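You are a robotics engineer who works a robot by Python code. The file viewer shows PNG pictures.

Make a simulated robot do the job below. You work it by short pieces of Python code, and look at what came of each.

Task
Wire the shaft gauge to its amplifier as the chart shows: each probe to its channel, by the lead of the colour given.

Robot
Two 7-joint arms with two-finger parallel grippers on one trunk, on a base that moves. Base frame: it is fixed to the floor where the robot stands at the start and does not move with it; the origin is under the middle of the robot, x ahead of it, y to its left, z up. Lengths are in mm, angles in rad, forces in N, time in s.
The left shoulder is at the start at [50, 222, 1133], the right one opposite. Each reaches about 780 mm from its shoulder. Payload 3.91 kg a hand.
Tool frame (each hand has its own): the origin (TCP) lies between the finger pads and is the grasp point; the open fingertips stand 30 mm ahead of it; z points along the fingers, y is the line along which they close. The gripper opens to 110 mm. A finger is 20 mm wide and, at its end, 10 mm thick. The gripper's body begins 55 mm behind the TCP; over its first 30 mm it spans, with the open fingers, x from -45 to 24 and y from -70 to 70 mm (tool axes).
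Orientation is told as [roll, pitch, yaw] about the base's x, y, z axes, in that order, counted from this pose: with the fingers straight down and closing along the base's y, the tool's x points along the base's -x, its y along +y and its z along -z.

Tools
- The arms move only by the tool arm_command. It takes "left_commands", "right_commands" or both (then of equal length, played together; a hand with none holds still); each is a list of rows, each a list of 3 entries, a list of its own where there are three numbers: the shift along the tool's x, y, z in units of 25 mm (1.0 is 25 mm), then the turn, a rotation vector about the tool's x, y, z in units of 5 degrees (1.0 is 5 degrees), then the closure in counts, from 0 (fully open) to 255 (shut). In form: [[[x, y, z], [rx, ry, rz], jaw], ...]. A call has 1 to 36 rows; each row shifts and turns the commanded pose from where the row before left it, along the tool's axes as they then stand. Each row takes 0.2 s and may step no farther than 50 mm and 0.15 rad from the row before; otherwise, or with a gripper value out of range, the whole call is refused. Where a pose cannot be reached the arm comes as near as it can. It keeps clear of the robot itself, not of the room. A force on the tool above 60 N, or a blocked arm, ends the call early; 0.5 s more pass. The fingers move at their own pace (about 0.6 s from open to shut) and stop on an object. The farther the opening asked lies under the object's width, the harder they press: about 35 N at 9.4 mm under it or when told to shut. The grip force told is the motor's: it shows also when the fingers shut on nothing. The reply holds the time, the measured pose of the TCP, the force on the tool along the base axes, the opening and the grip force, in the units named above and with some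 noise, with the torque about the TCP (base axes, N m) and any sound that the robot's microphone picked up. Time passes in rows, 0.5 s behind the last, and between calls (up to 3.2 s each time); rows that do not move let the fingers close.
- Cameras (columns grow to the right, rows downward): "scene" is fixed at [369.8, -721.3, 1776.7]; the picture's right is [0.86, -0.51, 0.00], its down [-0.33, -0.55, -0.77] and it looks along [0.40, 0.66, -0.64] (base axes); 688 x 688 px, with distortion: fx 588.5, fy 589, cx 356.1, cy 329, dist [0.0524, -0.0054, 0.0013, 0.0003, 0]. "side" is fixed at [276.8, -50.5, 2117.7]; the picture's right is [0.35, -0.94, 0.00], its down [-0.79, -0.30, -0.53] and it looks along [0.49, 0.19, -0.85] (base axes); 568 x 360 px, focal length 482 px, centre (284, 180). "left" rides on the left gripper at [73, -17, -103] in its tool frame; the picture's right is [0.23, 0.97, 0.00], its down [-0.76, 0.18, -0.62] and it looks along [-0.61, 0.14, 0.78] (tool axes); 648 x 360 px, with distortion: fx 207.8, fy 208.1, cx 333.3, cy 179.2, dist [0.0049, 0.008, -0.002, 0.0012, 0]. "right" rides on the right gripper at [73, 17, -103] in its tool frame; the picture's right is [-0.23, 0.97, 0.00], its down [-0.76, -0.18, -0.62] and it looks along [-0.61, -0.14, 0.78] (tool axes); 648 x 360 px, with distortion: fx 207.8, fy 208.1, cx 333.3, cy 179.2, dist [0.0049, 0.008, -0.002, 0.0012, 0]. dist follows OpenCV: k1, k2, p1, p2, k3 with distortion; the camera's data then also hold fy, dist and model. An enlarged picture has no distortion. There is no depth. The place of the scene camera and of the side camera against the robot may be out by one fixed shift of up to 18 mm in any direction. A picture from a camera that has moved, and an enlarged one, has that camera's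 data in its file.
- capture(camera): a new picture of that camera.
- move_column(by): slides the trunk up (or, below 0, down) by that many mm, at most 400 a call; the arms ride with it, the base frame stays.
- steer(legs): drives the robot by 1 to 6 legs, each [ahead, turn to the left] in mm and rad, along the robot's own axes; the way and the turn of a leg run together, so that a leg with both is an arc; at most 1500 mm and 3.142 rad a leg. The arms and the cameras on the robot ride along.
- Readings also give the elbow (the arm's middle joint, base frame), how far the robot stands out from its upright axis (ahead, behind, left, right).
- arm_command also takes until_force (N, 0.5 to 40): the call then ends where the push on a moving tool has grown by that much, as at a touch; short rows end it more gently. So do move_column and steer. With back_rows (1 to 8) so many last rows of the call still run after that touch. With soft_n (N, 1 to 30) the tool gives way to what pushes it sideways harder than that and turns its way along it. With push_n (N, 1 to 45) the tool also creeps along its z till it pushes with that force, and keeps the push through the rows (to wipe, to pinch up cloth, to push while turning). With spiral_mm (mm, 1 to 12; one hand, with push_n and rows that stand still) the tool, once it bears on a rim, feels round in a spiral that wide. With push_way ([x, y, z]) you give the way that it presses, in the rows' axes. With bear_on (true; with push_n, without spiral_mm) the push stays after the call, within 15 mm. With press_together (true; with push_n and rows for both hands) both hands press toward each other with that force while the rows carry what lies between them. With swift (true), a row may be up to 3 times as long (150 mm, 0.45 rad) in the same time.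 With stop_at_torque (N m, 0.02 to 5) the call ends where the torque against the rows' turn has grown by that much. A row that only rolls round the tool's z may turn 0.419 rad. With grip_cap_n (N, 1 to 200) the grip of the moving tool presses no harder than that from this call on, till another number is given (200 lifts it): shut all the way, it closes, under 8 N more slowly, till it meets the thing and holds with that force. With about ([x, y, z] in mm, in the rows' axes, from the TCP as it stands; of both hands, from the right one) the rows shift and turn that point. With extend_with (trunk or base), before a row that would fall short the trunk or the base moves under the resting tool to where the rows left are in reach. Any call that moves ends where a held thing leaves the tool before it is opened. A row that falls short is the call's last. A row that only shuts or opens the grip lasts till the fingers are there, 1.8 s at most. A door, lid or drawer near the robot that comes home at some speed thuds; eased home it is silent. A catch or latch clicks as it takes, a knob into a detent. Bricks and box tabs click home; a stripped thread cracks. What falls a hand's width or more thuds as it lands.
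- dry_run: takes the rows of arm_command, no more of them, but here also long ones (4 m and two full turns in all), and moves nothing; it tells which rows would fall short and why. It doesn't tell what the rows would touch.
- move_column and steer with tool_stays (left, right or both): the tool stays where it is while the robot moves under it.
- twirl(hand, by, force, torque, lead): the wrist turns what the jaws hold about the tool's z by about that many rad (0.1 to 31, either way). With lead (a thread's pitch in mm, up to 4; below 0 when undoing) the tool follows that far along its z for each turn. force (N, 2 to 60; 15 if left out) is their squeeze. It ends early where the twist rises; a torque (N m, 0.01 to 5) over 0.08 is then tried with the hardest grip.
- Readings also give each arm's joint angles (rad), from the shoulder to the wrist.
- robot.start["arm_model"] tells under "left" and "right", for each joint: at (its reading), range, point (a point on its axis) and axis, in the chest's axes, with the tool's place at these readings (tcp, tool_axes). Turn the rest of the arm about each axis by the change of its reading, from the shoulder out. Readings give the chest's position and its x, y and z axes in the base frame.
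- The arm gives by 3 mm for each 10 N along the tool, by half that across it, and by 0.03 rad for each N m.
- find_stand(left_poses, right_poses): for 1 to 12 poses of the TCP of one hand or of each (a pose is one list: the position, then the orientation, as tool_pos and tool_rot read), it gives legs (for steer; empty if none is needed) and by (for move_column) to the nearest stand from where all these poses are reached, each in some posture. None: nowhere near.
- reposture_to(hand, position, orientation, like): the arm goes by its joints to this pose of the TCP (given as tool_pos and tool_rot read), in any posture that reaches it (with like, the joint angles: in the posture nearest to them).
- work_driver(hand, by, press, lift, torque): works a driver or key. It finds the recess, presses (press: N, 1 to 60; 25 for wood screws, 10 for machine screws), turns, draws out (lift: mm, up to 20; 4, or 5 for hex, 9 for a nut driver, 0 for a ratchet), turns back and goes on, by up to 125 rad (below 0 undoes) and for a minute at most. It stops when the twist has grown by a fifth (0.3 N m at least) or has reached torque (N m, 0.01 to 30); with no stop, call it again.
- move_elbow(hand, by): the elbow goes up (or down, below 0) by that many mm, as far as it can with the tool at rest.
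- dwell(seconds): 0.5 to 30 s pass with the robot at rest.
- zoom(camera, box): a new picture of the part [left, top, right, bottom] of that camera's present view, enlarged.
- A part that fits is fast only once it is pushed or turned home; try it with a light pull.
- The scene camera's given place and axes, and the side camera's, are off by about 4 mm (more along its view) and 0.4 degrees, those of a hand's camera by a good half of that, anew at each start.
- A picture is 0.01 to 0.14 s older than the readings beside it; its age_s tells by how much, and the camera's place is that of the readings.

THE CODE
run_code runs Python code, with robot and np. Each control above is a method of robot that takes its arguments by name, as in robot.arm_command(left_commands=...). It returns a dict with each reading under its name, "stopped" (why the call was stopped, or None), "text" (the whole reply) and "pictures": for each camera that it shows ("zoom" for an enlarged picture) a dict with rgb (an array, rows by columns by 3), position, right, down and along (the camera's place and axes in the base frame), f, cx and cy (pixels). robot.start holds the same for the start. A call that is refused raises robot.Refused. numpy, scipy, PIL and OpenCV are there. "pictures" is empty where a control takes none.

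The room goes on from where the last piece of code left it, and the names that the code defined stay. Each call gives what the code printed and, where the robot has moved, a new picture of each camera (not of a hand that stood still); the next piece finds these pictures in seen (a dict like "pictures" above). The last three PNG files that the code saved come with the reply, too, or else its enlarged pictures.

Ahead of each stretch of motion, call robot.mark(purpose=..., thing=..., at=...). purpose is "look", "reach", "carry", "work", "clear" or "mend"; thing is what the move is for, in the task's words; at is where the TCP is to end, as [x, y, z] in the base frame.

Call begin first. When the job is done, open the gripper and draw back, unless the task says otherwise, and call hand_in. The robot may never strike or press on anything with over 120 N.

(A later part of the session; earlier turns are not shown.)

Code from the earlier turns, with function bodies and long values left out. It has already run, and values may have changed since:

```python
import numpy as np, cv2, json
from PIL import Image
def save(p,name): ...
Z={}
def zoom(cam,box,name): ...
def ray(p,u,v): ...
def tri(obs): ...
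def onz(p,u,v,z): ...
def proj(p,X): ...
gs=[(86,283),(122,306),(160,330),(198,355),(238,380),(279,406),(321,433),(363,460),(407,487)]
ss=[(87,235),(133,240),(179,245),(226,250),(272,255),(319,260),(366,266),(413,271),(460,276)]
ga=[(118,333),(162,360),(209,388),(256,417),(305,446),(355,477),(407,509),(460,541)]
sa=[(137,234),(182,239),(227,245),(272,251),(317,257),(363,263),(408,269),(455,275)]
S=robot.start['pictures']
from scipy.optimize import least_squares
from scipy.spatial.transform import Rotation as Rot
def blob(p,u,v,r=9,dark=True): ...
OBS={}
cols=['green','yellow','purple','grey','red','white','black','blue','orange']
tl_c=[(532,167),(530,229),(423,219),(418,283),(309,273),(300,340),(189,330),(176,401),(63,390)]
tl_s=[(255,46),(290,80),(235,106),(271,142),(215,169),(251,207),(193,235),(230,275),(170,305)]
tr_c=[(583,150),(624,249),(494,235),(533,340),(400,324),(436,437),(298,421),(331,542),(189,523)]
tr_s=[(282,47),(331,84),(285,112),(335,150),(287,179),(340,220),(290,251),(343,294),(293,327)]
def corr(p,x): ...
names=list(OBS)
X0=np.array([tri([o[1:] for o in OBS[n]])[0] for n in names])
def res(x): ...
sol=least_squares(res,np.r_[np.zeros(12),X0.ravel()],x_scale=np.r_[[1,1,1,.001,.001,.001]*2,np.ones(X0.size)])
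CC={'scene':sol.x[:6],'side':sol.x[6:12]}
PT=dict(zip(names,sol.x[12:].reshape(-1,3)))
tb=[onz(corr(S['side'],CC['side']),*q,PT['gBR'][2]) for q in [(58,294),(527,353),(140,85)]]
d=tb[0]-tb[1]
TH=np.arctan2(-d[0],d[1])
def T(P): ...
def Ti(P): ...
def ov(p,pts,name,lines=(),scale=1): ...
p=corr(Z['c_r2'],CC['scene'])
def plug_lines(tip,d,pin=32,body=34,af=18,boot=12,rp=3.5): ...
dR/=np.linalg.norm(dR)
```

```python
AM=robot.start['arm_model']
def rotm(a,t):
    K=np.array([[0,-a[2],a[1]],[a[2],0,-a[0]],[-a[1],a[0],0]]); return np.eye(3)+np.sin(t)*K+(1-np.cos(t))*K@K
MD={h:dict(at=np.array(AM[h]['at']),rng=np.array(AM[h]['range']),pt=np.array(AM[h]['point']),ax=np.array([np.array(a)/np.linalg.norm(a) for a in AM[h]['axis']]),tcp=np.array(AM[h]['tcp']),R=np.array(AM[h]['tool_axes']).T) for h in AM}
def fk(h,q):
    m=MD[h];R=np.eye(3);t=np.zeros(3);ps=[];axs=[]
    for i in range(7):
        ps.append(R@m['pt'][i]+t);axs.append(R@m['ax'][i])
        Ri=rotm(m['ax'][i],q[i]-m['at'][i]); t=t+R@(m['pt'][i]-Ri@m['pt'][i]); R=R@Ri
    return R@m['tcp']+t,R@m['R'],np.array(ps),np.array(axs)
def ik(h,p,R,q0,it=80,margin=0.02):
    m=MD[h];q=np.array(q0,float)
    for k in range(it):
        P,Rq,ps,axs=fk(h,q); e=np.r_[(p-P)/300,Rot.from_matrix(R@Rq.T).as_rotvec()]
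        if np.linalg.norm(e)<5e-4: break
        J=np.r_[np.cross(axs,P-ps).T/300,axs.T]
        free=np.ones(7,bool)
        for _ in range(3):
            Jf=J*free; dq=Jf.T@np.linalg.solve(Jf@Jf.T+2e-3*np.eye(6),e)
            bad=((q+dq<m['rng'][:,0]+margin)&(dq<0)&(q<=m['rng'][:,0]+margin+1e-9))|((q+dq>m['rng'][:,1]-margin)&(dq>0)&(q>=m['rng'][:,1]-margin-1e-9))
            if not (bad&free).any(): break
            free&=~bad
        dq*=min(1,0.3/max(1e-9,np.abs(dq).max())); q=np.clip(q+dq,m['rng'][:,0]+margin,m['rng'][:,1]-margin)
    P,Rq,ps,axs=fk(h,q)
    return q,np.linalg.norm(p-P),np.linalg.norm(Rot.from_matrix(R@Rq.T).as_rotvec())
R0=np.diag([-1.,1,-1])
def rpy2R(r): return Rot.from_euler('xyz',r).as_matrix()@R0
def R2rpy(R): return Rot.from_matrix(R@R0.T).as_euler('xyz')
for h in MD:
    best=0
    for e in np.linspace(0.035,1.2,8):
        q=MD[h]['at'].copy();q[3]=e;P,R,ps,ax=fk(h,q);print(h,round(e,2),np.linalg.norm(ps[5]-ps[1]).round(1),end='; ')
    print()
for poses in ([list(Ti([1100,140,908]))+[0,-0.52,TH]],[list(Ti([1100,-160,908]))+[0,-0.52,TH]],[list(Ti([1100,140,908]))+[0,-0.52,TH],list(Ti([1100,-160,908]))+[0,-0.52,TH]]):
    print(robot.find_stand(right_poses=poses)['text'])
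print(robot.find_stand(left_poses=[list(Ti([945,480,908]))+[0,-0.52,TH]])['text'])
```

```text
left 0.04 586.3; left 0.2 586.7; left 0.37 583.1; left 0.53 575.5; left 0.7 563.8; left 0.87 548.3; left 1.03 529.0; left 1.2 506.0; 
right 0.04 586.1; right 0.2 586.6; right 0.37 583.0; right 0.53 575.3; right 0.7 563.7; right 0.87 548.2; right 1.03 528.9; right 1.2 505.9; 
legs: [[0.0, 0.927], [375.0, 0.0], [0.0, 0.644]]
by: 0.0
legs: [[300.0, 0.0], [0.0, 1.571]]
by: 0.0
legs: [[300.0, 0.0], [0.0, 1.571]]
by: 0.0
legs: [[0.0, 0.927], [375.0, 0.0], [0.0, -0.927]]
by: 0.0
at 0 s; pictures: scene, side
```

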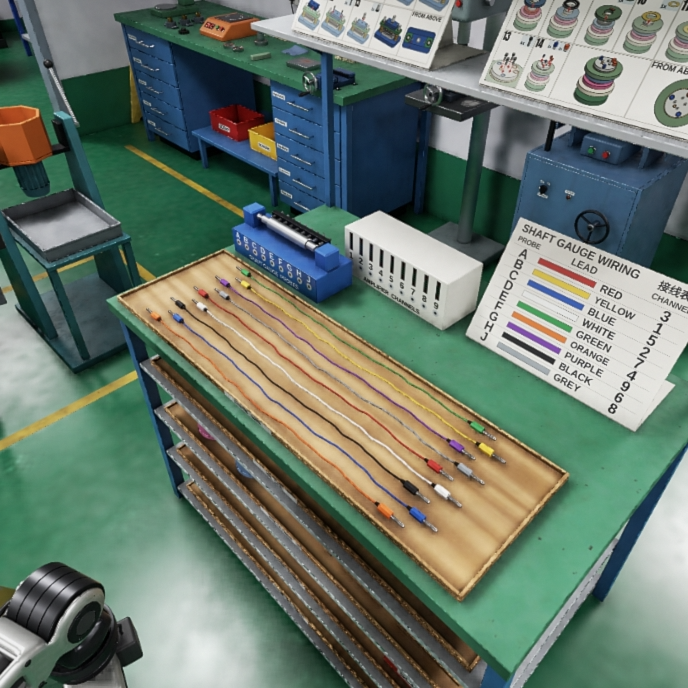

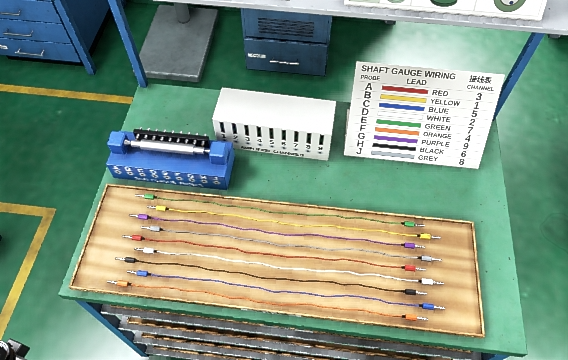

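```python
def Rz(a): return rotm(np.array([0,0,1.]),a)
def Ry(a): return rotm(np.array([0,1.,0]),a)
def Rx(a): return rotm(np.array([1.,0,0]),a)
def hand_R(yaw,tilt,roll=0): # bench axes; pin points along yaw
    return Rz(yaw)@Rx(roll)@Ry(-tilt)@R0
def gpose(c,yaw,tilt,roll=0,g=28):
    R=hand_R(yaw,tilt,roll); return np.array(c,float)-R[:,2]*g,R
def poses(tl,tr):
    L=[gpose([u,v,864],np.pi/2,tl) for u,v in [(916,373),(644,373),(678,328)]]+[gpose([u,v,891],0,tl) for u in (961,900) for v in (520,216)]
    Rr=[gpose([u,v,864],-np.pi/2,tr) for u,v in [(888,-443),(921,-398),(650,-399),(684,-444)]]+[gpose([1118,141,890],0,tr,-0.35),gpose([1117,103,890],0,tr),gpose([1112,-164,890],0,tr)]
    return L,Rr
def wr(st,h,p,R):
    uc,vc,yw,z=st; w=p-R[:,2]*190; sh=np.array([uc,vc,z])+Rz(yw)@np.array([50,222 if h=='left' else -222,0]); return np.linalg.norm(w-sh)
for t in (30,35,40):
  L,Rr=poses(np.radians(30),np.radians(t))
  for yw in (0,10,20,30):
    best=None
    for vc in range(0,300,10):
        for z in (1100,1133,1170):
            lo,hi=200,500
            for _ in range(10):
                uc=(lo+hi)/2; st=(uc,vc,np.radians(yw),z)
                m=max([wr(st,'left',*q) for q in L]+[wr(st,'right',*q) for q in Rr])
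                if m>572: lo=uc
                else: hi=uc
            if z==1133 and (best is None or hi<best[0]): best=(hi,vc,z,min(wr(st,'left',*q) for q in L),min(wr(st,'right',*q) for q in Rr),max(wr(st,'left',*q) for q in L))
    print(t,yw,np.round(best),'edge dist',round(598-best[0]))
print(gpose([0,0,0],0,0.5,-0.35)[1][:,2])
```

```text
30 0 [ 419.  250. 1133.  283.  374.  499.] edge dist 179
30 10 [ 381.  240. 1133.  334.  377.  568.] edge dist 217
30 20 [ 386.  130. 1133.  312.  280.  572.] edge dist 212
30 30 [ 417.   50. 1133.  305.  206.  572.] edge dist 181
35 0 [ 404.  250. 1133.  293.  371.  513.] edge dist 194
35 10 [ 372.  220. 1133.  329.  354.  570.] edge dist 226
35 20 [ 383.  110. 1133.  309.  257.  572.] edge dist 215
35 30 [ 417.   50. 1133.  305.  197.  572.] edge dist 181
40 0 [ 389.  250. 1133.  303.  371.  527.] edge dist 209
40 10 [ 364.  200. 1133.  325.  334.  571.] edge dist 234
40 20 [ 381.   90. 1133.  307.  238.  572.] edge dist 217
40 30 [ 417.   50. 1133.  305.  191.  572.] edge dist 181
[ 0.48 -0.3  -0.82]
at 0 s; pictures: none, as the robot has not moved
```

```python
def poses(tl,tr):
    L=[gpose([u,v,864],np.pi/2,tl) for u,v in [(916,373),(644,373),(678,328)]]+[gpose([u,v,891],0,tl) for u in (961,900) for v in (520,216)]
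    Rr=[gpose([u,v,864],-np.pi/2,tr) for u,v in [(888,-443),(921,-398),(650,-399),(684,-444)]]+[gpose([1118,141,890],0,tr,0.35),gpose([1117,103,890],0,tr),gpose([1112,-164,890],0,tr)]
    return L,Rr
for t in (30,35,40):
  L,Rr=poses(np.radians(35),np.radians(t))
  for yw in (0,5,10,15,20):
    best=None
    for vc in range(0,300,10):
        for z in (1100,):
            lo,hi=200,500
            for _ in range(10):
                uc=(lo+hi)/2; st=(uc,vc,np.radians(yw),z)
                m=max([wr(st,'left',*q) for q in L]+[wr(st,'right',*q) for q in Rr])
                if m>572: lo=uc
                else: hi=uc
            if (best is None or hi<best[0]): best=(hi,vc,z,min(wr(st,'left',*q) for q in L),min(wr(st,'right',*q) for q in Rr),max(wr(st,'left',*q) for q in L))
    print(t,yw,np.round(best),'edge dist',round(598-best[0]))
sc=corr(S['scene'],CC['scene'])
for q in [(75,372),(135,348),(178,494),(596,600)]: print(q,T(onz(sc,*q,0)))
for q in [(478,155),(545,195)]: print('left',q,T(onz(S['left'],*q,0)))
print('rack front', T(tri([(sc,141,364),(S['left'],357,147)])[0]), T(tri([(sc,178,490),(S['left'],352,88)])[0]))
```

```text
30 0 [ 400.  200. 1100.  267.  338.  501.] edge dist 198
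30 5 [ 382.  200. 1100.  298.  342.  538.] edge dist 216
30 10 [ 362.  190. 1100.  325.  339.  572.] edge dist 236
30 15 [ 365.  110. 1100.  307.  272.  570.] edge dist 233
30 20 [ 376.   40. 1100.  303.  210.  572.] edge dist 222
35 0 [ 385.  200. 1100.  278.  336.  515.] edge dist 213
35 5 [ 366.  200. 1100.  310.  340.  552.] edge dist 232
35 10 [ 354.  160. 1100.  318.  311.  572.] edge dist 244
35 15 [ 361.   90. 1100.  306.  252.  572.] edge dist 237
35 20 [ 376.   10. 1100.  303.  186.  572.] edge dist 222
40 0 [ 371.  200. 1100.  289.  337.  529.] edge dist 227
40 5 [ 352.  200. 1100.  322.  341.  566.] edge dist 246
40 10 [ 349.  130. 1100.  310.  287.  570.] edge dist 249
40 15 [ 358.   60. 1100.  304.  231.  572.] edge dist 240
40 20 [ 376.   10. 1100.  303.  183.  572.] edge dist 222
(75, 372) [ 633.87 1371.2    -0.  ]
(135, 348) [ 891.15 1335.48   -0.  ]
(178, 494) [616.84 525.48   0.  ]
(596, 600) [1319.85 -677.46    0.  ]
left (478, 155) [1040.06 1393.68    0.  ]
left (545, 195) [1408.97 2052.48    0.  ]
rack front [616.01 505.53 628.99] [614.65 532.81   6.75]
at 0 s; pictures: none, as the robot has not moved
```

```python
robot.mark(purpose='reach',thing='shaft gauge (drive to the bench)',at=list(map(float,Ti([675,-140,1042]))))
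a0=np.radians(58.6)+0.004
r=robot.steer(legs=[[0,float(a0)],[419*0.72,float(-np.radians(38)*0.72)]])
print(r['text']); print(T([*r['robot x, y, heading'][:2],0]))
```

```text
time: 4.9
left_tool_pos: [163.3, 777.1, 1087.4]
left_tool_rot: [-0.001, -0.001, 0.549]
left_wrist_force: [0.1, -0.2, 0.9]
left_wrist_torque: [0.01, 0.01, -0.01]
left_finger_gap: 109.9
left_grip_force: 0.0
left_joint angles: [0.85, 2.035, -0.634, 1.878, 1.943, -1.726, 0.017]
left_elbow: [-71.3, 616.5, 1226.0]
right_tool_pos: [626.7, 49.9, 1041.3]
right_tool_rot: [0.0, 0.0, 0.547]
right_wrist_force: [0.1, 0.7, 0.0]
right_wrist_torque: [-0.01, 0.0, 0.02]
right_finger_gap: 109.8
right_grip_force: 0.0
right_joint angles: [0.469, 1.95, -0.239, 2.304, -1.152, 1.529, -2.548]
right_elbow: [488.6, -207.0, 1234.2]
trunk travel left (down, up): [-375.0, 107.0]
robot x, y, heading: [211.9, 208.5, 0.541]
stands out: [317.0, 293.0, 578.0, 573.0]
chest position: [212.6, 211.9, 1131.5]
chest axes: [[0.8538, 0.5206, -0.0003], [-0.5206, 0.8538, 0.0], [0.0002, 0.0002, 1.0]]
[255.04 152.74   0.  ]
at 5 s; pictures: scene, right, left, side
```

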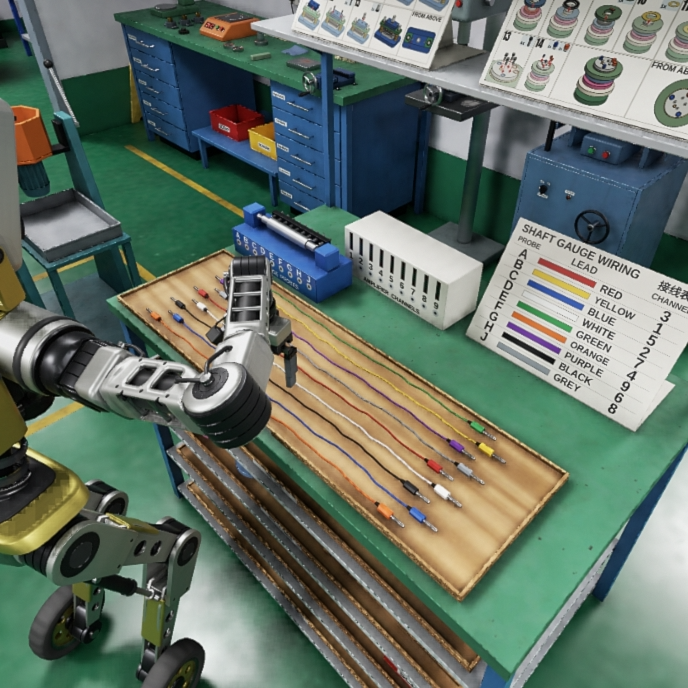

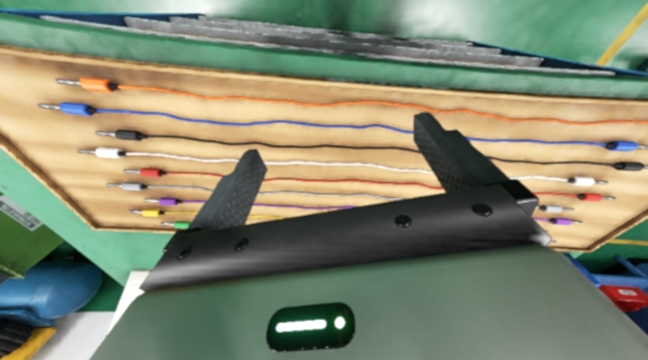

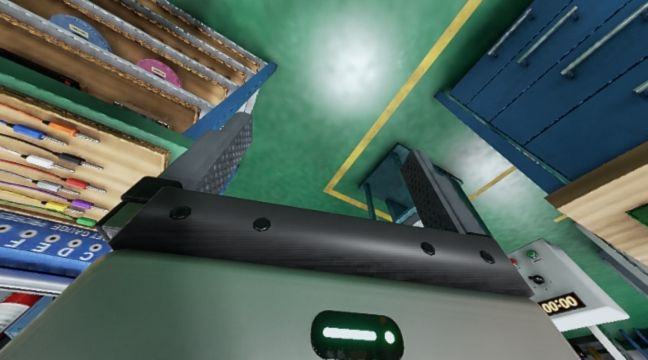

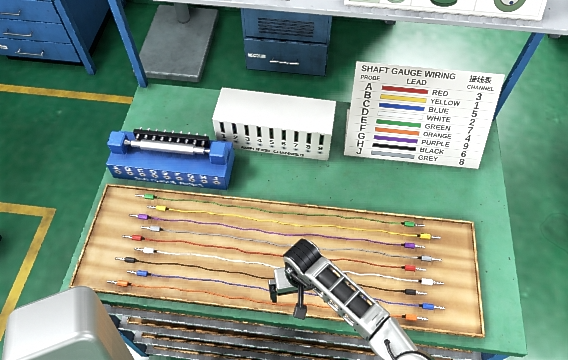

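```python
p=corr(zoom('scene',[0,430,258,688],'legs'),CC['scene'])
ch=np.array(r['chest position']); Rc=np.array(r['chest axes']).T
pts=[];ls=[]
def rb(x,y,z): return np.array([ch[0],ch[1],0])+Rc@np.array([x,y,z])
for y in (-200,-150):
  for q in [(200,540),(182,545),(204,655),(185,672)]:
    o,d=ray(sc,*q); o2=Rc.T@(o-[ch[0],ch[1],0]); d2=Rc.T@d; print(y,q,o2+d2*(y-o2[1])/d2[1])
for y in (200,150):
  for q in [(125,500),(108,503),(100,600),(66,622)]:
    o,d=ray(sc,*q); o2=Rc.T@(o-[ch[0],ch[1],0]); d2=Rc.T@d; print(y,q,o2+d2*(y-o2[1])/d2[1])
zoom('scene',[200,240,320,400],'hand_c'); zoom('side',[255,230,355,325],'hand_s')
```

```text
-200 (200, 540) [ 158.01 -200.    492.46]
-200 (182, 545) [ 109.13 -200.    545.18]
-200 (204, 655) [  70.55 -200.     60.67]
-200 (185, 672) [   5.96 -200.    104.39]
-150 (200, 540) [ 195.51 -150.    397.93]
-150 (182, 545) [ 143.03 -150.    454.54]
-150 (204, 655) [ 101.6 -150.   -65.7]
-150 (185, 672) [  32.25 -150.    -18.75]
200 (125, 500) [249.57 200.   263.31]
200 (108, 503) [201.04 200.   312.66]
200 (100, 600) [ 65.64 200.    -1.63]
200 (66, 622) [-35.36 200.    59.28]
150 (125, 500) [221.74 150.   333.39]
150 (108, 503) [175.46 150.   380.45]
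150 (100, 600) [ 46.34 150.    80.74]
150 (66, 622) [-49.98 150.   138.82]
at 5 s; pictures: legs.png, hand_c.png, hand_s.png
```

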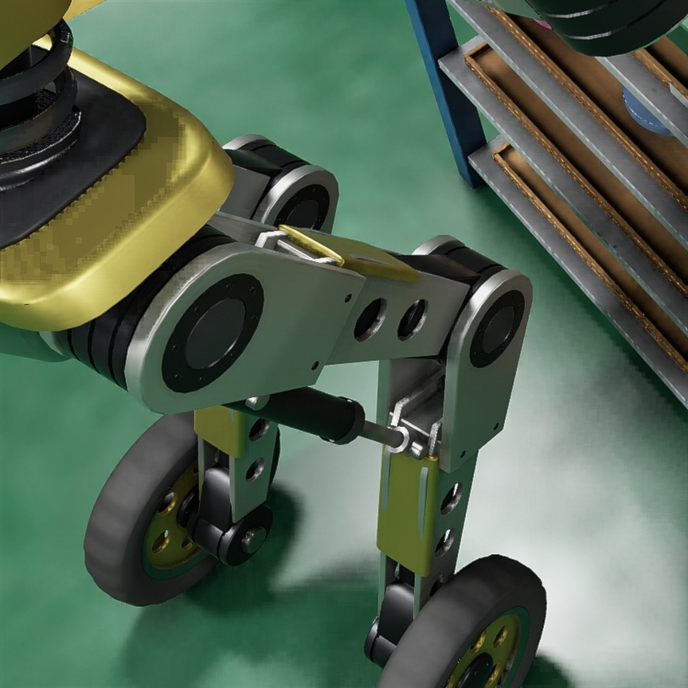

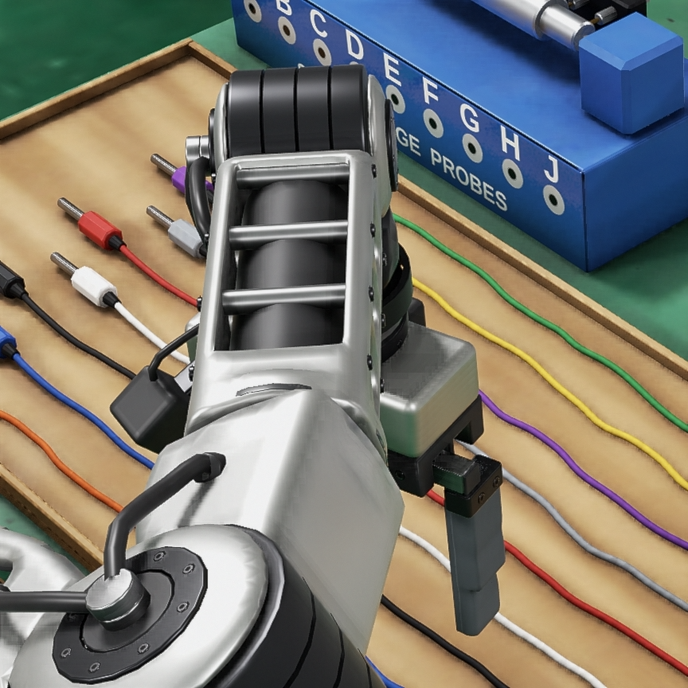

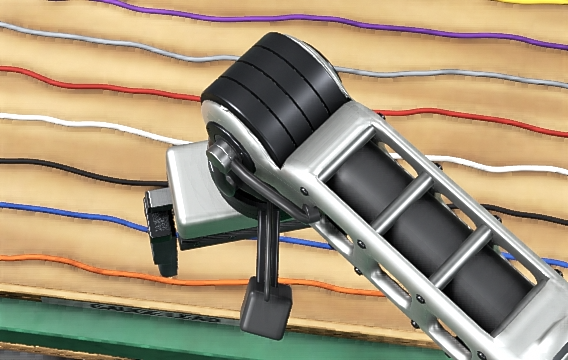

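```python
zoom('right',[25,55,205,240],'r1'); zoom('left',[0,105,130,270],'l1'); zoom('right',[530,120,648,240],'r2')
for n in ('r1','l1','r2'): print(n,Z[n]['rgb'].shape,{a:b for a,b in Z[n].items() if a!='rgb'})
for c in cols: print(c,proj(Z['r1'],PT['R'+c])[0],proj(Z['l1'],PT['L'+c])[0],proj(Z['r2'],PT['L'+c])[0])
for c in 'ABCDEF': print(c,proj(Z['l1'],PT['g'+c])[0])
```

```text
r1 (359, 648, 3) {'position': array([ 557.1,   25. , 1144.9]), 'right': array([-0.31,  0.95,  0.  ]), 'down': array([0.74, 0.24, 0.62]), 'along': array([ 0.59,  0.2 , -0.78]), 'f': 407.0, 'cx': 641.6, 'cy': 240.1, 'age_s': 0.013}
l1 (359, 648, 3) {'position': array([ 108.8,  723.6, 1191.5]), 'right': array([-0.7 ,  0.71, -0.  ]), 'down': array([0.56, 0.55, 0.62]), 'along': array([ 0.44,  0.44, -0.78]), 'f': 458.7, 'cx': 723.1, 'cy': 160.3, 'age_s': 0.047}
r2 (359, 648, 3) {'position': array([ 557.1,   25. , 1144.9]), 'right': array([-0.31,  0.95,  0.  ]), 'down': array([0.74, 0.24, 0.62]), 'along': array([ 0.59,  0.2 , -0.78]), 'f': 631.9, 'cx': -348.3, 'cy': 175.7, 'age_s': 0.013}
green [300.71 330.73] [230.83 268.01] [308.71 368.48]
yellow [239.45 307.2 ] [176.74 236.19] [282.79 337.5 ]
purple [268.69 285.19] [226.73 232.38] [380.48 309.79]
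grey [199.  256.5] [168.03 195.57] [356.   272.56]
red [230.24 229.68] [221.55 190.9 ] [467.31 238.61]
white [147.89 192.86] [157.78 147.57] [446.36 192.42]
black [179.99 157.75] [216.05 142.03] [575.89 150.  ]
blue [ 82.12 109.83] [145.    89.77] [559.92  90.94]
orange [114.91  63.91] [209.12  83.27] [714.46  36.61]
A [280.41 330.56]
B [242.4  321.14]
C [202.63 311.54]
D [160.88 301.39]
E [117.22 290.71]
F [ 71.03 279.51]
at 5 s; pictures: r1.png, l1.png, r2.png
```

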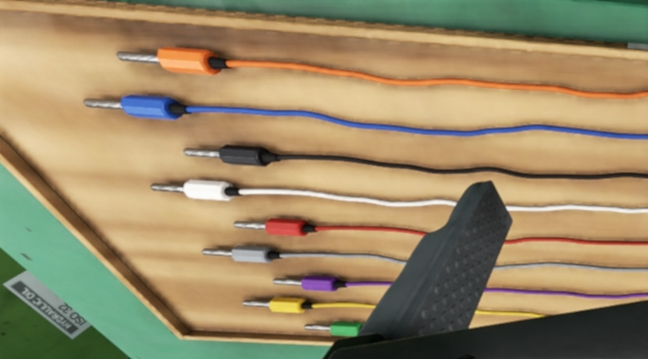

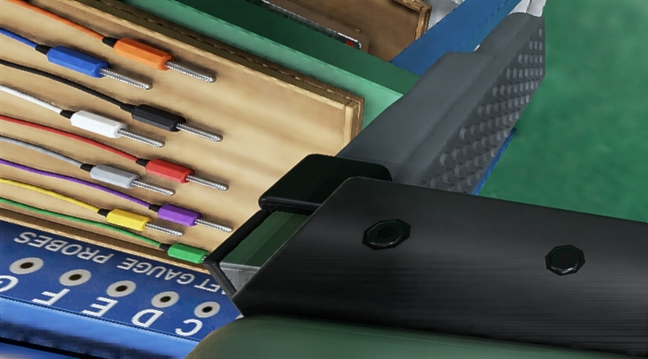

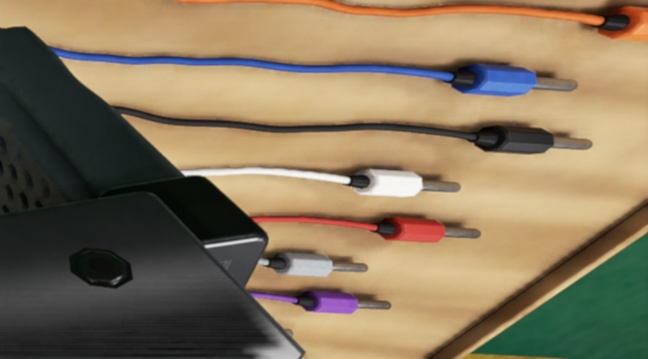

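```python
def corr_h(p,x):
    B=np.array([p['right'],p['down'],p['along']]).T
    return corr(p,np.r_[B@x[:3],B@x[3:]])
HOBS=[]
for c,q in zip(cols,[(305,327),(243,303),(273,282),(202,252),(234,225),(151,187),(184,152),(84,103),(117,56)]): HOBS.append(('right',Z['r1'],'R'+c,q))
for c,q in zip(cols[1:],[(182,232),(232,229),(174,192),(228,188),(164,143),(222,139),(151,86),(215,80)]): HOBS.append(('left',Z['l1'],'L'+c,q))
for c,q in zip(cols[2:8],[(390,305),(367,268),(480,233),(459,187),(591,144),(577,85)]): HOBS.append(('right',Z['r2'],'L'+c,q))
for c,q in zip('CDEFG',[(207,309),(165,299),(122,288),(75,277),(27,265)]): HOBS.append(('left',Z['l1'],'g'+c,blob(Z['l1'],*q,r=7)))
cen=np.array([850,200,880.])
def W(P,x): return cen+x[:3]+(1+x[6])*Rot.from_rotvec(x[3:6]).apply(P-cen)
def res2(x):
    hc={'right':x[7:13],'left':x[13:19]};r=[]
    for h,p,n,q in HOBS: r+=list((proj(corr_h(p,hc[h]),W(PT[n],x))[0]-q)/1.0)
    r+=list(x[:3]/12)+list(x[3:6]/[0.001,0.001,0.005])+[x[6]/0.004]
    for h in hc: r+=list(hc[h][:3]/1.5)+list(hc[h][3:]/0.003)
    return np.array(r)
s2=least_squares(res2,np.zeros(19),x_scale=np.r_[1,1,1,.001,.001,.001,.001,[1,1,1,.001,.001,.001]*2]); np.set_printoptions(precision=4)
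print(s2.cost,len(s2.fun),s2.x); print(np.sqrt(np.diag(np.linalg.inv(s2.jac.T@s2.jac)))); np.set_printoptions(precision=2)
print(s2.fun[:2*len(HOBS)].reshape(-1,2).T)
print(T(s2.x[:3]))
zoom('left',[175,100,285,210],'f1'); zoom('left',[380,135,500,245],'f2'); zoom('scene',[270,335,320,395],'f3')
```

```text
8.893592717744243 75 [-5.5382  4.1974 -0.2046 -0.0004  0.0004 -0.0006  0.0002 -0.2834 -0.8662 -0.2338 -0.0037  0.0008 -0.0007 -0.2197  0.912   0.2658 -0.0016  0.0013 -0.0016]
[1.8046 1.6374 1.4979 0.0009 0.0009 0.0018 0.0027 1.3986 1.2738 1.358  0.0019 0.0019 0.0016 1.406  1.2941 1.349  0.0023 0.0018 0.0021]
[[-0.84 -0.36 -0.76  0.15 -0.19 -0.15 -0.56  0.58  0.93 -0.56 -0.31 -0.81 -0.98 -0.51  0.12  0.36  0.91  0.7   0.14 -0.46  0.79 -0.17 -0.51  0.1   0.24  0.46  0.29  0.46]
 [ 0.11  0.32 -0.88  0.05 -0.08  0.49 -0.13 -0.03  0.17  1.16  0.41  0.33 -0.26  1.06 -0.39 -0.12 -0.51  0.08 -0.4   0.49 -0.1   0.21 -0.51 -0.1  -0.1  -0.37 -0.24 -0.39]]
[-4.39  5.38 -0.2 ]
at 5 s; pictures: f1.png, f2.png, f3.png
```

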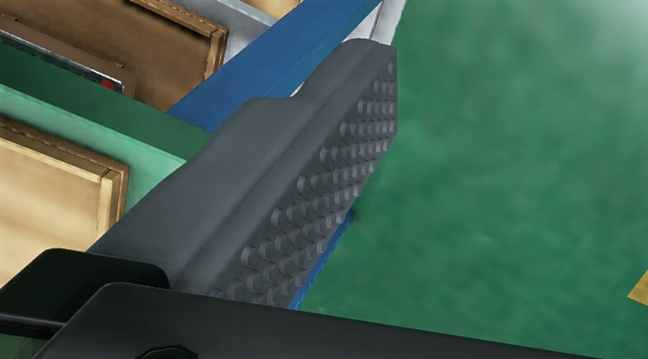

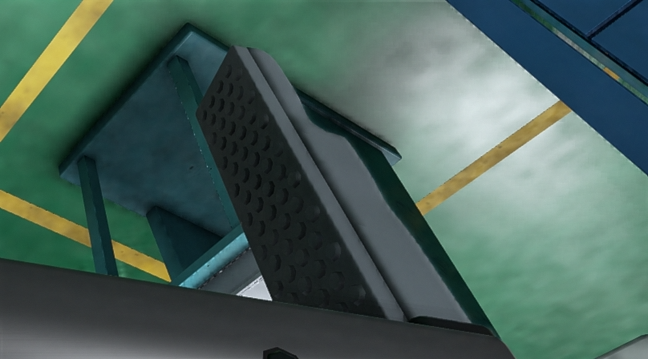

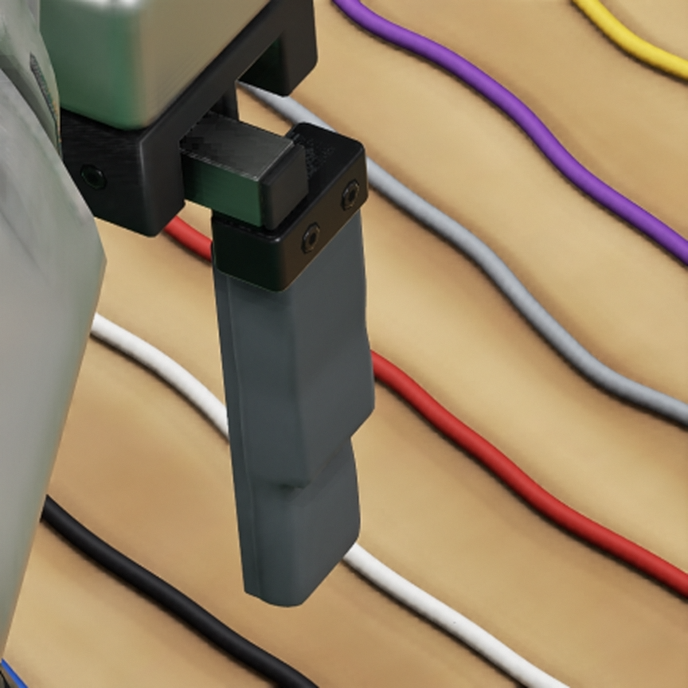

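```python
XW=s2.x[:7].copy(); HC={'right':s2.x[7:13].copy(),'left':s2.x[13:19].copy()}
PT0=dict(PT); PT={n:W(P,XW) for n,P in PT0.items()}
def cal(p,cam):
    if cam in HC: return corr_h(p,HC[cam])
    q=corr(p,CC[cam]); Rw=Rot.from_rotvec(XW[3:6]).as_matrix(); q['position']=W(q['position'],XW)
    for k in('right','down','along'): q[k]=Rw@q[k]
    return q
RB=Rz(TH)
def B(p,R): return Ti(p),RB@R
last=r
def cur(h,rr=None):
    rr=rr or last; return np.array(rr[h+'_tool_pos'],float),rpy2R(rr[h+'_tool_rot'])
def curT(h):
    p,R=cur(h); return T(p),RB.T@R
def jaw(w): return int(round(np.clip(255*(1-w/110),0,255)))
def path(p0,R0_,way,n=None,vmax=42,wmax=0.13,w0=None,ease=True):
    """way: list of (p,R,width); smooth curve through the points, bench axes"""
    from scipy.interpolate import PchipInterpolator as PI
    P=np.array([p0]+[w[0] for w in way],float); Rs=[R0_]+[w[1] for w in way]; G=np.array([w0 if w0 is not None else way[0][2]]+[w[2] for w in way],float)
    ang=[np.linalg.norm(Rot.from_matrix(Rs[i+1]@Rs[i].T).as_rotvec()) for i in range(len(way))]
    seg=np.maximum(np.maximum(np.linalg.norm(np.diff(P,axis=0),axis=1)/vmax,np.array(ang)/wmax),0.3); s=np.r_[0,np.cumsum(seg)]
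    f=PI(s,P,axis=0)
    def ori(x):
        i=min(len(way)-1,np.searchsorted(s,x,side='right')-1); a=(x-s[i])/seg[i]
        return Rot.from_rotvec(a*Rot.from_matrix(Rs[i+1]@Rs[i].T).as_rotvec()).as_matrix()@Rs[i]
    N=n or max(1,int(np.ceil(s[-1]+(1.5 if ease else 0))))
    while True:
        wv=np.ones(N)
        if ease and N>=4: wv[0]=0.5;wv[-1]=0.35;wv[-2]=0.7
        xs=np.cumsum(wv)/wv.sum()*s[-1]
        out=[(f(x),ori(x),np.interp(x,s,G)) for x in xs]
        pp=np.array([p0]+[o[0] for o in out]); RR=[R0_]+[o[1] for o in out]
        if np.linalg.norm(np.diff(pp,axis=0),axis=1).max()<49 and max(np.linalg.norm(Rot.from_matrix(RR[i+1]@RR[i].T).as_rotvec()) for i in range(N))<0.148: return out
        N+=1
def torows(p0,R0_,out):
    rows=[];p,R=p0,R0_
    for P,Rn,w in out:
        rows.append([[float(x) for x in R.T@(P-p)/25],[float(x) for x in Rot.from_matrix(R.T@Rn).as_rotvec()/np.radians(5)],jaw(w)]); p,R=P,Rn
    return rows
GW={'left':110,'right':110}
def plan(ways,n=None,hold=0,**kw):
    o={h:path(*curT(h),w,n=n,w0=GW[h],**kw) for h,w in ways.items()}
    while len({len(v) for v in o.values()})>1:
        N=max(len(v) for v in o.values()); o={h:path(*curT(h),w,n=N,w0=GW[h],**kw) for h,w in ways.items()}
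    for h in o: o[h]=o[h]+[o[h][-1]]*hold
    return {h+'_commands':torows(*curT(h),o[h]) for h in o},o
def show(hs=('left','right')):
    for h in hs:
        p,R=curT(h); print(h,'tcp',p,'rpy',np.degrees(R2rpy(R)),'F',T(last[h+'_wrist_force']),'gap',last[h+'_finger_gap'],'grip',last[h+'_grip_force'],'q',np.array(last[h+'_joint angles']))
    print('stopped',last['stopped'],'t',last['time'],'chest',T(last['chest position']),[l for l in last['text'].split('\n') if not any(l.startswith(k) for k in ('left_','right_','time','trunk','robot x','stands','chest'))])
def go(ways,n=None,hold=0,opts={},quiet=False,**kw):
    global last
    c,o=plan(ways,n=n,hold=hold,**kw); last=robot.arm_command(**c,**opts)
    for h in ways: GW[h]=ways[h][-1][2]
    if not quiet:
        for h in ways: print(h,'rows',len(o[h]),'err',curT(h)[0]-ways[h][-1][0])
        show(tuple(ways))
    return last
def mark(purpose,thing,p): robot.mark(purpose=purpose,thing=thing,at=[float(x) for x in Ti(p)])
def tipR(tip,yaw,tilt,roll=0):
    return gpose(tip,np.radians(yaw),np.radians(tilt),np.radians(roll),g=30)
def chk(st,h,p,R,q0):
    uc,vc,yw,z=st; Rc=Rz(np.radians(yw)); q,ep,er=ik(h,Rc.T@(p-[uc,vc,z]),Rc.T@R,q0,it=200); return q,round(ep,1),round(er,3),round(wr((uc,vc,np.radians(yw),z),h,p,R))
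qr=np.array([0.469,1.951,-0.243,2.306,1.99,-1.527,0.59]); ql=MD['left']['at']
A=(360,186,17.5,1132)
for nm,pp in [('via',tipR([900,70,1050],0,30,15)),('g0',tipR([1034,135,895],0,30,25)),('g1',tipR([1034,185,895],0,30,25)),('a0',tipR([1148,238,966],20,40)),('a1',tipR([1148,185,966],20,40))]: print(nm,chk(A,'right',*pp,qr))
for Bs in [(360,186,7,1132),(360,186,9,1132)]:
    L,Rr=poses(np.radians(35),np.radians(35))
    for pp in L: print('L',pp[0],chk(Bs,'left',pp[0]+[-4.4,5.4,0],pp[1],ql))
    for pp in Rr: print('R',pp[0],chk(Bs,'right',pp[0]+[-4.4,5.4,0],pp[1],qr))
for n in ('gTL','gTR','gTRb','blkFR','blkBL','ampTL','ampTR','ampTRb','chartBL'): print(n,T(PT[n]))
```

```text
via (array([-0.36,  2.23,  0.45,  2.07,  1.71, -0.83,  1.27]), np.float64(0.0), np.float64(0.0), 333)
g0 (array([-1.12,  2.49,  0.58,  1.48,  1.76, -0.32,  1.19]), np.float64(0.1), np.float64(0.0), 459)
g1 (array([-1.13,  2.55,  0.66,  1.51,  1.58, -0.36,  1.4 ]), np.float64(16.9), np.float64(0.013), 469)
a0 (array([-1.13,  2.55,  0.88,  1.34,  1.52, -0.58,  0.81]), np.float64(95.7), np.float64(0.111), 577)
a1 (array([-1.13,  2.55,  0.82,  1.26,  1.64, -0.56,  0.68]), np.float64(65.4), np.float64(0.074), 560)
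L [916.   356.94 886.94] (array([ 1.36, -0.04, -1.47,  0.75,  0.86, -1.86,  2.19]), np.float64(0.0), np.float64(0.0), 560)
L [644.   356.94 886.94] (array([ 1.42,  0.47, -1.74,  2.07,  1.32, -1.99,  2.98]), np.float64(36.8), np.float64(0.113), 315)
L [678.   311.94 886.94] (array([ 1.45,  0.25, -1.75,  1.84,  1.37, -1.99,  2.98]), np.float64(29.9), np.float64(0.092), 367)
L [944.94 520.   913.94] (array([ 0.91,  0.65, -0.7 ,  1.44,  0.77, -1.3 ,  0.35]), np.float64(0.0), np.float64(0.0), 467)
L [944.94 216.   913.94] (array([ 1.13,  0.05, -1.13,  1.29,  0.53, -1.44,  0.93]), np.float64(0.1), np.float64(0.0), 492)
L [883.94 520.   913.94] (array([ 0.8 ,  0.83, -0.7 ,  1.74,  0.82, -1.32,  0.49]), np.float64(0.1), np.float64(0.0), 409)
L [883.94 216.   913.94] (array([ 1.07,  0.14, -1.17,  1.6 ,  0.51, -1.58,  1.07]), np.float64(0.0), np.float64(0.0), 437)
R [ 888.   -426.94  886.94] (array([ 0.8 ,  0.97, -0.44,  0.97,  0.38, -1.57,  1.38]), np.float64(0.0), np.float64(0.0), 537)
R [ 921.   -381.94  886.94] (array([-1.13,  2.39,  0.12,  1.01,  1.85, -0.93,  1.83]), np.float64(20.2), np.float64(0.057), 544)
R [ 650.   -382.94  886.94] (array([ 0.56,  1.98, -1.2 ,  2.08,  0.98, -1.18,  2.19]), np.float64(0.0), np.float64(0.0), 331)
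R [ 684.   -427.94  886.94] (array([ 0.53,  1.9 , -1.12,  1.85,  1.04, -1.14,  2.02]), np.float64(0.0), np.float64(0.0), 385)
R [1101.94  133.14  911.55] (array([-1.13,  2.55,  0.75,  1.48,  1.58, -0.36,  1.2 ]), np.float64(122.4), np.float64(0.092), 568)
R [1100.94  103.    912.94] (array([-1.13,  2.55,  0.79,  1.49,  1.37, -0.61,  1.16]), np.float64(121.1), np.float64(0.144), 571)
R [1095.94 -164.    912.94] (array([-1.13,  2.55,  0.3 ,  1.07,  2.43, -0.37,  0.12]), np.float64(39.3), np.float64(0.035), 565)
L [916.   356.94 886.94] (array([ 1.36, -0.12, -1.48,  0.66,  0.85, -1.83,  2.15]), np.float64(0.0), np.float64(0.0), 567)
L [644.   356.94 886.94] (array([ 1.43,  0.42, -1.75,  2.05,  1.32, -1.99,  2.98]), np.float64(33.3), np.float64(0.102), 322)
L [678.   311.94 886.94] (array([ 1.45,  0.21, -1.75,  1.82,  1.37, -1.99,  2.98]), np.float64(26.0), np.float64(0.08), 373)
L [944.94 520.   913.94] (array([ 0.94,  0.59, -0.72,  1.4 ,  0.77, -1.29,  0.33]), np.float64(0.0), np.float64(0.0), 475)
L [944.94 216.   913.94] (array([ 1.14,  0.  , -1.15,  1.24,  0.53, -1.42,  0.91]), np.float64(0.1), np.float64(0.0), 499)
L [883.94 520.   913.94] (array([ 0.82,  0.77, -0.72,  1.7 ,  0.8 , -1.33,  0.46]), np.float64(0.0), np.float64(0.0), 416)
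L [883.94 216.   913.94] (array([ 1.08,  0.1 , -1.19,  1.56,  0.52, -1.56,  1.06]), np.float64(0.0), np.float64(0.0), 444)
R [ 888.   -426.94  886.94] (array([ 0.72,  1.03, -0.39,  1.01,  0.42, -1.57,  1.4 ]), np.float64(0.1), np.float64(0.0), 533)
R [ 921.   -381.94  886.94] (array([ 0.84,  0.91, -0.46,  0.96,  0.33, -1.62,  1.43]), np.float64(0.1), np.float64(0.0), 538)
R [ 650.   -382.94  886.94] (array([ 0.61,  2.02, -1.28,  2.09,  0.97, -1.14,  2.2 ]), np.float64(0.0), np.float64(0.0), 328)
R [ 684.   -427.94  886.94] (array([ 0.58,  1.94, -1.2 ,  1.86,  1.05, -1.1 ,  2.03]), np.float64(0.0), np.float64(0.0), 383)
R [1101.94  133.14  911.55] (array([-1.13,  2.55,  0.72,  1.45,  1.6 , -0.35,  1.2 ]), np.float64(108.4), np.float64(0.081), 561)
R [1100.94  103.    912.94] (array([-1.13,  2.55,  0.76,  1.46,  1.39, -0.61,  1.17]), np.float64(107.7), np.float64(0.129), 563)
R [1095.94 -164.    912.94] (array([-1.13,  2.55,  0.23,  1.04,  2.57, -0.37,  0.03]), np.float64(29.6), np.float64(0.026), 558)
gTL [971.26 512.2  924.73]
gTR [969.38 153.3  925.2 ]
gTRb [1098.45  153.97  925.05]
blkFR [1012.42  161.16  979.66]
blkBL [1057.98  202.04  975.19]
ampTL [1130.8   215.25  987.08]
ampTR [1119.01 -141.17  987.23]
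ampTRb [1247.14 -146.11  987.34]
chartBL [1144.67 -191.83  852.5 ]
at 5 s; pictures: none, as the robot has not moved
```

```python
def swivel(h,ps):
    s,e,w=ps[1],ps[3],ps[5]; a=(w-s)/np.linalg.norm(w-s); d=np.array([0,0,-1.]); d=d-a*(a@d); d/=np.linalg.norm(d); o=np.cross(a,d)*(1 if h=='left' else -1)
    return np.arctan2((e-s)@o,(e-s)@d)   # 0 elbow down, +90 outward
def iks(h,p,R,sw,q0):
    def f(q):
        P,Rq,ps,ax=fk(h,q); return np.r_[(P-p)/100,Rot.from_matrix(R@Rq.T).as_rotvec()*2,(swivel(h,ps)-sw+np.pi)%(2*np.pi)-np.pi]
    s=least_squares(f,q0,method='lm'); return s.x,np.linalg.norm(s.fun)
def scan(st,h,p,R):
    uc,vc,yw,z=st; Rc=Rz(np.radians(yw)); pc,Rcq=Rc.T@(p-[uc,vc,z]),Rc.T@R; q=np.array([0.6,0.2,-0.3,1.4,0.3,-1.0,0.]); out=[]
    for sw in range(15,125,15):
        q,e=iks(h,pc,Rcq,np.radians(sw),q); qq=(q+np.pi)%(2*np.pi)-np.pi
        if qq[5]>0: qq[4]+=np.pi;qq[6]+=np.pi;qq[5]*=-1;qq=(qq+np.pi)%(2*np.pi)-np.pi
        m=np.minimum(qq-MD[h]['rng'][:,0],MD[h]['rng'][:,1]-qq); out.append((sw,e,m.min(),m.argmin()+1,qq))
    return out
def rep(st,h,pp,nm=''):
    o=scan(st,h,*pp); print(nm,h[0],np.round(pp[0]),' '.join(f"{sw}:{m:+.2f}(j{j})" if e<1e-3 else f"{sw}:xx" for sw,e,m,j,q in o)); return o
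for h in MD: print(h,np.degrees(swivel(h,fk(h,MD[h]['at'])[2])))
for nm,pp in [('via',tipR([900,70,1050],0,30,15)),('g0',tipR([1034,135,895],0,30,25)),('g1',tipR([1034,185,895],0,30,25)),('a0',tipR([1148,238,966],20,40)),('a1',tipR([1148,185,966],20,40))]:
    o=rep(A,'right',pp,nm); print('    ',o[2][4],o[3][4])
Bs=(360,186,8,1132)
L,Rr=poses(np.radians(35),np.radians(35))
for pp in L: rep(Bs,'left',(pp[0]+[-4.4,5.4,0],pp[1]))
for pp in Rr: rep(Bs,'right',(pp[0]+[-4.4,5.4,0],pp[1]))
```

```text
left 94.97269396686548
right 101.9383028967949
via r [ 885.   63. 1075.] 15:-0.27(j6) 30:-0.12(j6) 45:+0.06(j6) 60:+0.27(j6) 75:+0.44(j4) 90:+0.44(j4) 105:+0.23(j3) 120:-0.12(j3)
     [ 0.94  0.81 -0.34  2.07  1.03 -1.95  1.06] [ 1.1   1.01 -0.61  2.07  1.19 -1.74  1.16]
g0 r [1019.  124.  919.] 15:+0.50(j6) 30:+0.60(j6) 45:+0.72(j6) 60:+0.86(j6) 75:+1.01(j6) 90:+1.03(j3) 105:+0.63(j3) 120:+0.27(j3)
     [ 0.8   0.61 -0.52  1.48  0.82 -1.29  0.81] [ 0.94  0.75 -0.8   1.48  0.97 -1.15  0.93]
g1 r [1019.  174.  919.] 15:+0.53(j6) 30:+0.62(j6) 45:+0.73(j6) 60:+0.85(j6) 75:+1.00(j6) 90:+1.00(j3) 105:+0.65(j3) 120:+0.33(j3)
     [ 0.88  0.52 -0.61  1.43  0.75 -1.28  0.9 ] [ 1.01  0.64 -0.89  1.43  0.91 -1.15  1.02]
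a0 r [1130.  231.  989.] 15:+0.42(j2) 30:+0.48(j4) 45:+0.48(j4) 60:+0.48(j4) 75:+0.48(j4) 90:+0.48(j4) 105:+0.48(j4) 120:+0.46(j3)
     [ 1.4   0.13 -0.78  0.51  0.66 -1.07  0.22] [ 1.45  0.17 -1.04  0.51  0.89 -1.03  0.27]
a1 r [1130.  178.  989.] 15:+0.53(j2) 30:+0.62(j2) 45:+0.69(j2) 60:+0.70(j4) 75:+0.70(j4) 90:+0.70(j4) 105:+0.70(j4) 120:+0.43(j3)
     [ 1.31  0.29 -0.74  0.74  0.69 -1.15  0.2 ] [ 1.39  0.35 -1.01  0.74  0.9  -1.08  0.28]
 l [912. 362. 887.] 15:+0.07(j6) 30:+0.05(j6) 45:+0.05(j6) 60:+0.09(j6) 75:+0.14(j6) 90:+0.21(j6) 105:+0.30(j6) 120:+0.27(j2)
 l [640. 362. 887.] 15:-0.65(j6) 30:-0.71(j6) 45:-0.64(j6) 60:-0.47(j6) 75:-0.27(j6) 90:-0.04(j7) 105:-0.01(j7) 120:-0.01(j7)
 l [674. 317. 887.] 15:-0.62(j6) 30:-0.66(j6) 45:-0.59(j6) 60:-0.44(j6) 75:-0.25(j6) 90:-0.11(j7) 105:-0.08(j7) 120:-0.09(j7)
 l [941. 525. 914.] 15:+0.48(j6) 30:+0.56(j6) 45:+0.65(j6) 60:+0.77(j6) 75:+0.91(j6) 90:+1.01(j3) 105:+0.65(j3) 120:+0.32(j3)
 l [941. 221. 914.] 15:+0.15(j2) 30:+0.27(j2) 45:+0.37(j2) 60:+0.44(j2) 75:+0.48(j2) 90:+0.49(j2) 105:+0.46(j2) 120:+0.40(j2)
 l [880. 525. 914.] 15:+0.36(j6) 30:+0.44(j6) 45:+0.56(j6) 60:+0.69(j6) 75:+0.79(j4) 90:+0.79(j4) 105:+0.58(j3) 120:+0.21(j3)
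 l [880. 221. 914.] 15:+0.21(j2) 30:+0.32(j6) 45:+0.37(j6) 60:+0.45(j6) 75:+0.56(j6) 90:+0.59(j2) 105:+0.55(j2) 120:+0.48(j2)
 r [ 884. -422.  887.] 15:+0.41(j6) 30:+0.39(j6) 45:+0.40(j6) 60:+0.44(j6) 75:+0.51(j6) 90:+0.59(j6) 105:+0.70(j6) 120:+0.28(j3)
 r [ 917. -377.  887.] 15:+0.39(j6) 30:+0.36(j6) 45:+0.37(j6) 60:+0.41(j6) 75:+0.47(j6) 90:+0.55(j6) 105:+0.65(j6) 120:+0.34(j3)
 r [ 646. -378.  887.] 15:xx 30:xx 45:xx 60:xx 75:+0.24(j1) 90:-0.11(j1) 105:-0.60(j1) 120:-1.16(j1)
 r [ 680. -423.  887.] 15:-1.93(j1) 30:-0.05(j1) 45:+0.14(j1) 60:+0.20(j3) 75:+0.27(j3) 90:+0.45(j3) 105:+0.66(j6) 120:+0.66(j4)
 r [1098.  139.  912.] 15:+0.43(j2) 30:+0.51(j2) 45:+0.58(j2) 60:+0.63(j2) 75:+0.66(j4) 90:+0.66(j4) 105:+0.66(j4) 120:+0.45(j3)
 r [1097.  108.  913.] 15:+0.39(j2) 30:+0.47(j2) 45:+0.53(j2) 60:+0.58(j2) 75:+0.61(j2) 90:+0.62(j4) 105:+0.61(j2) 120:+0.45(j3)
 r [1092. -159.  913.] 15:+0.69(j4) 30:+0.69(j4) 45:+0.69(j4) 60:+0.69(j4) 75:+0.69(j4) 90:+0.69(j4) 105:+0.69(j4) 120:+0.41(j3)
at 5 s; pictures: none, as the robot has not moved
```

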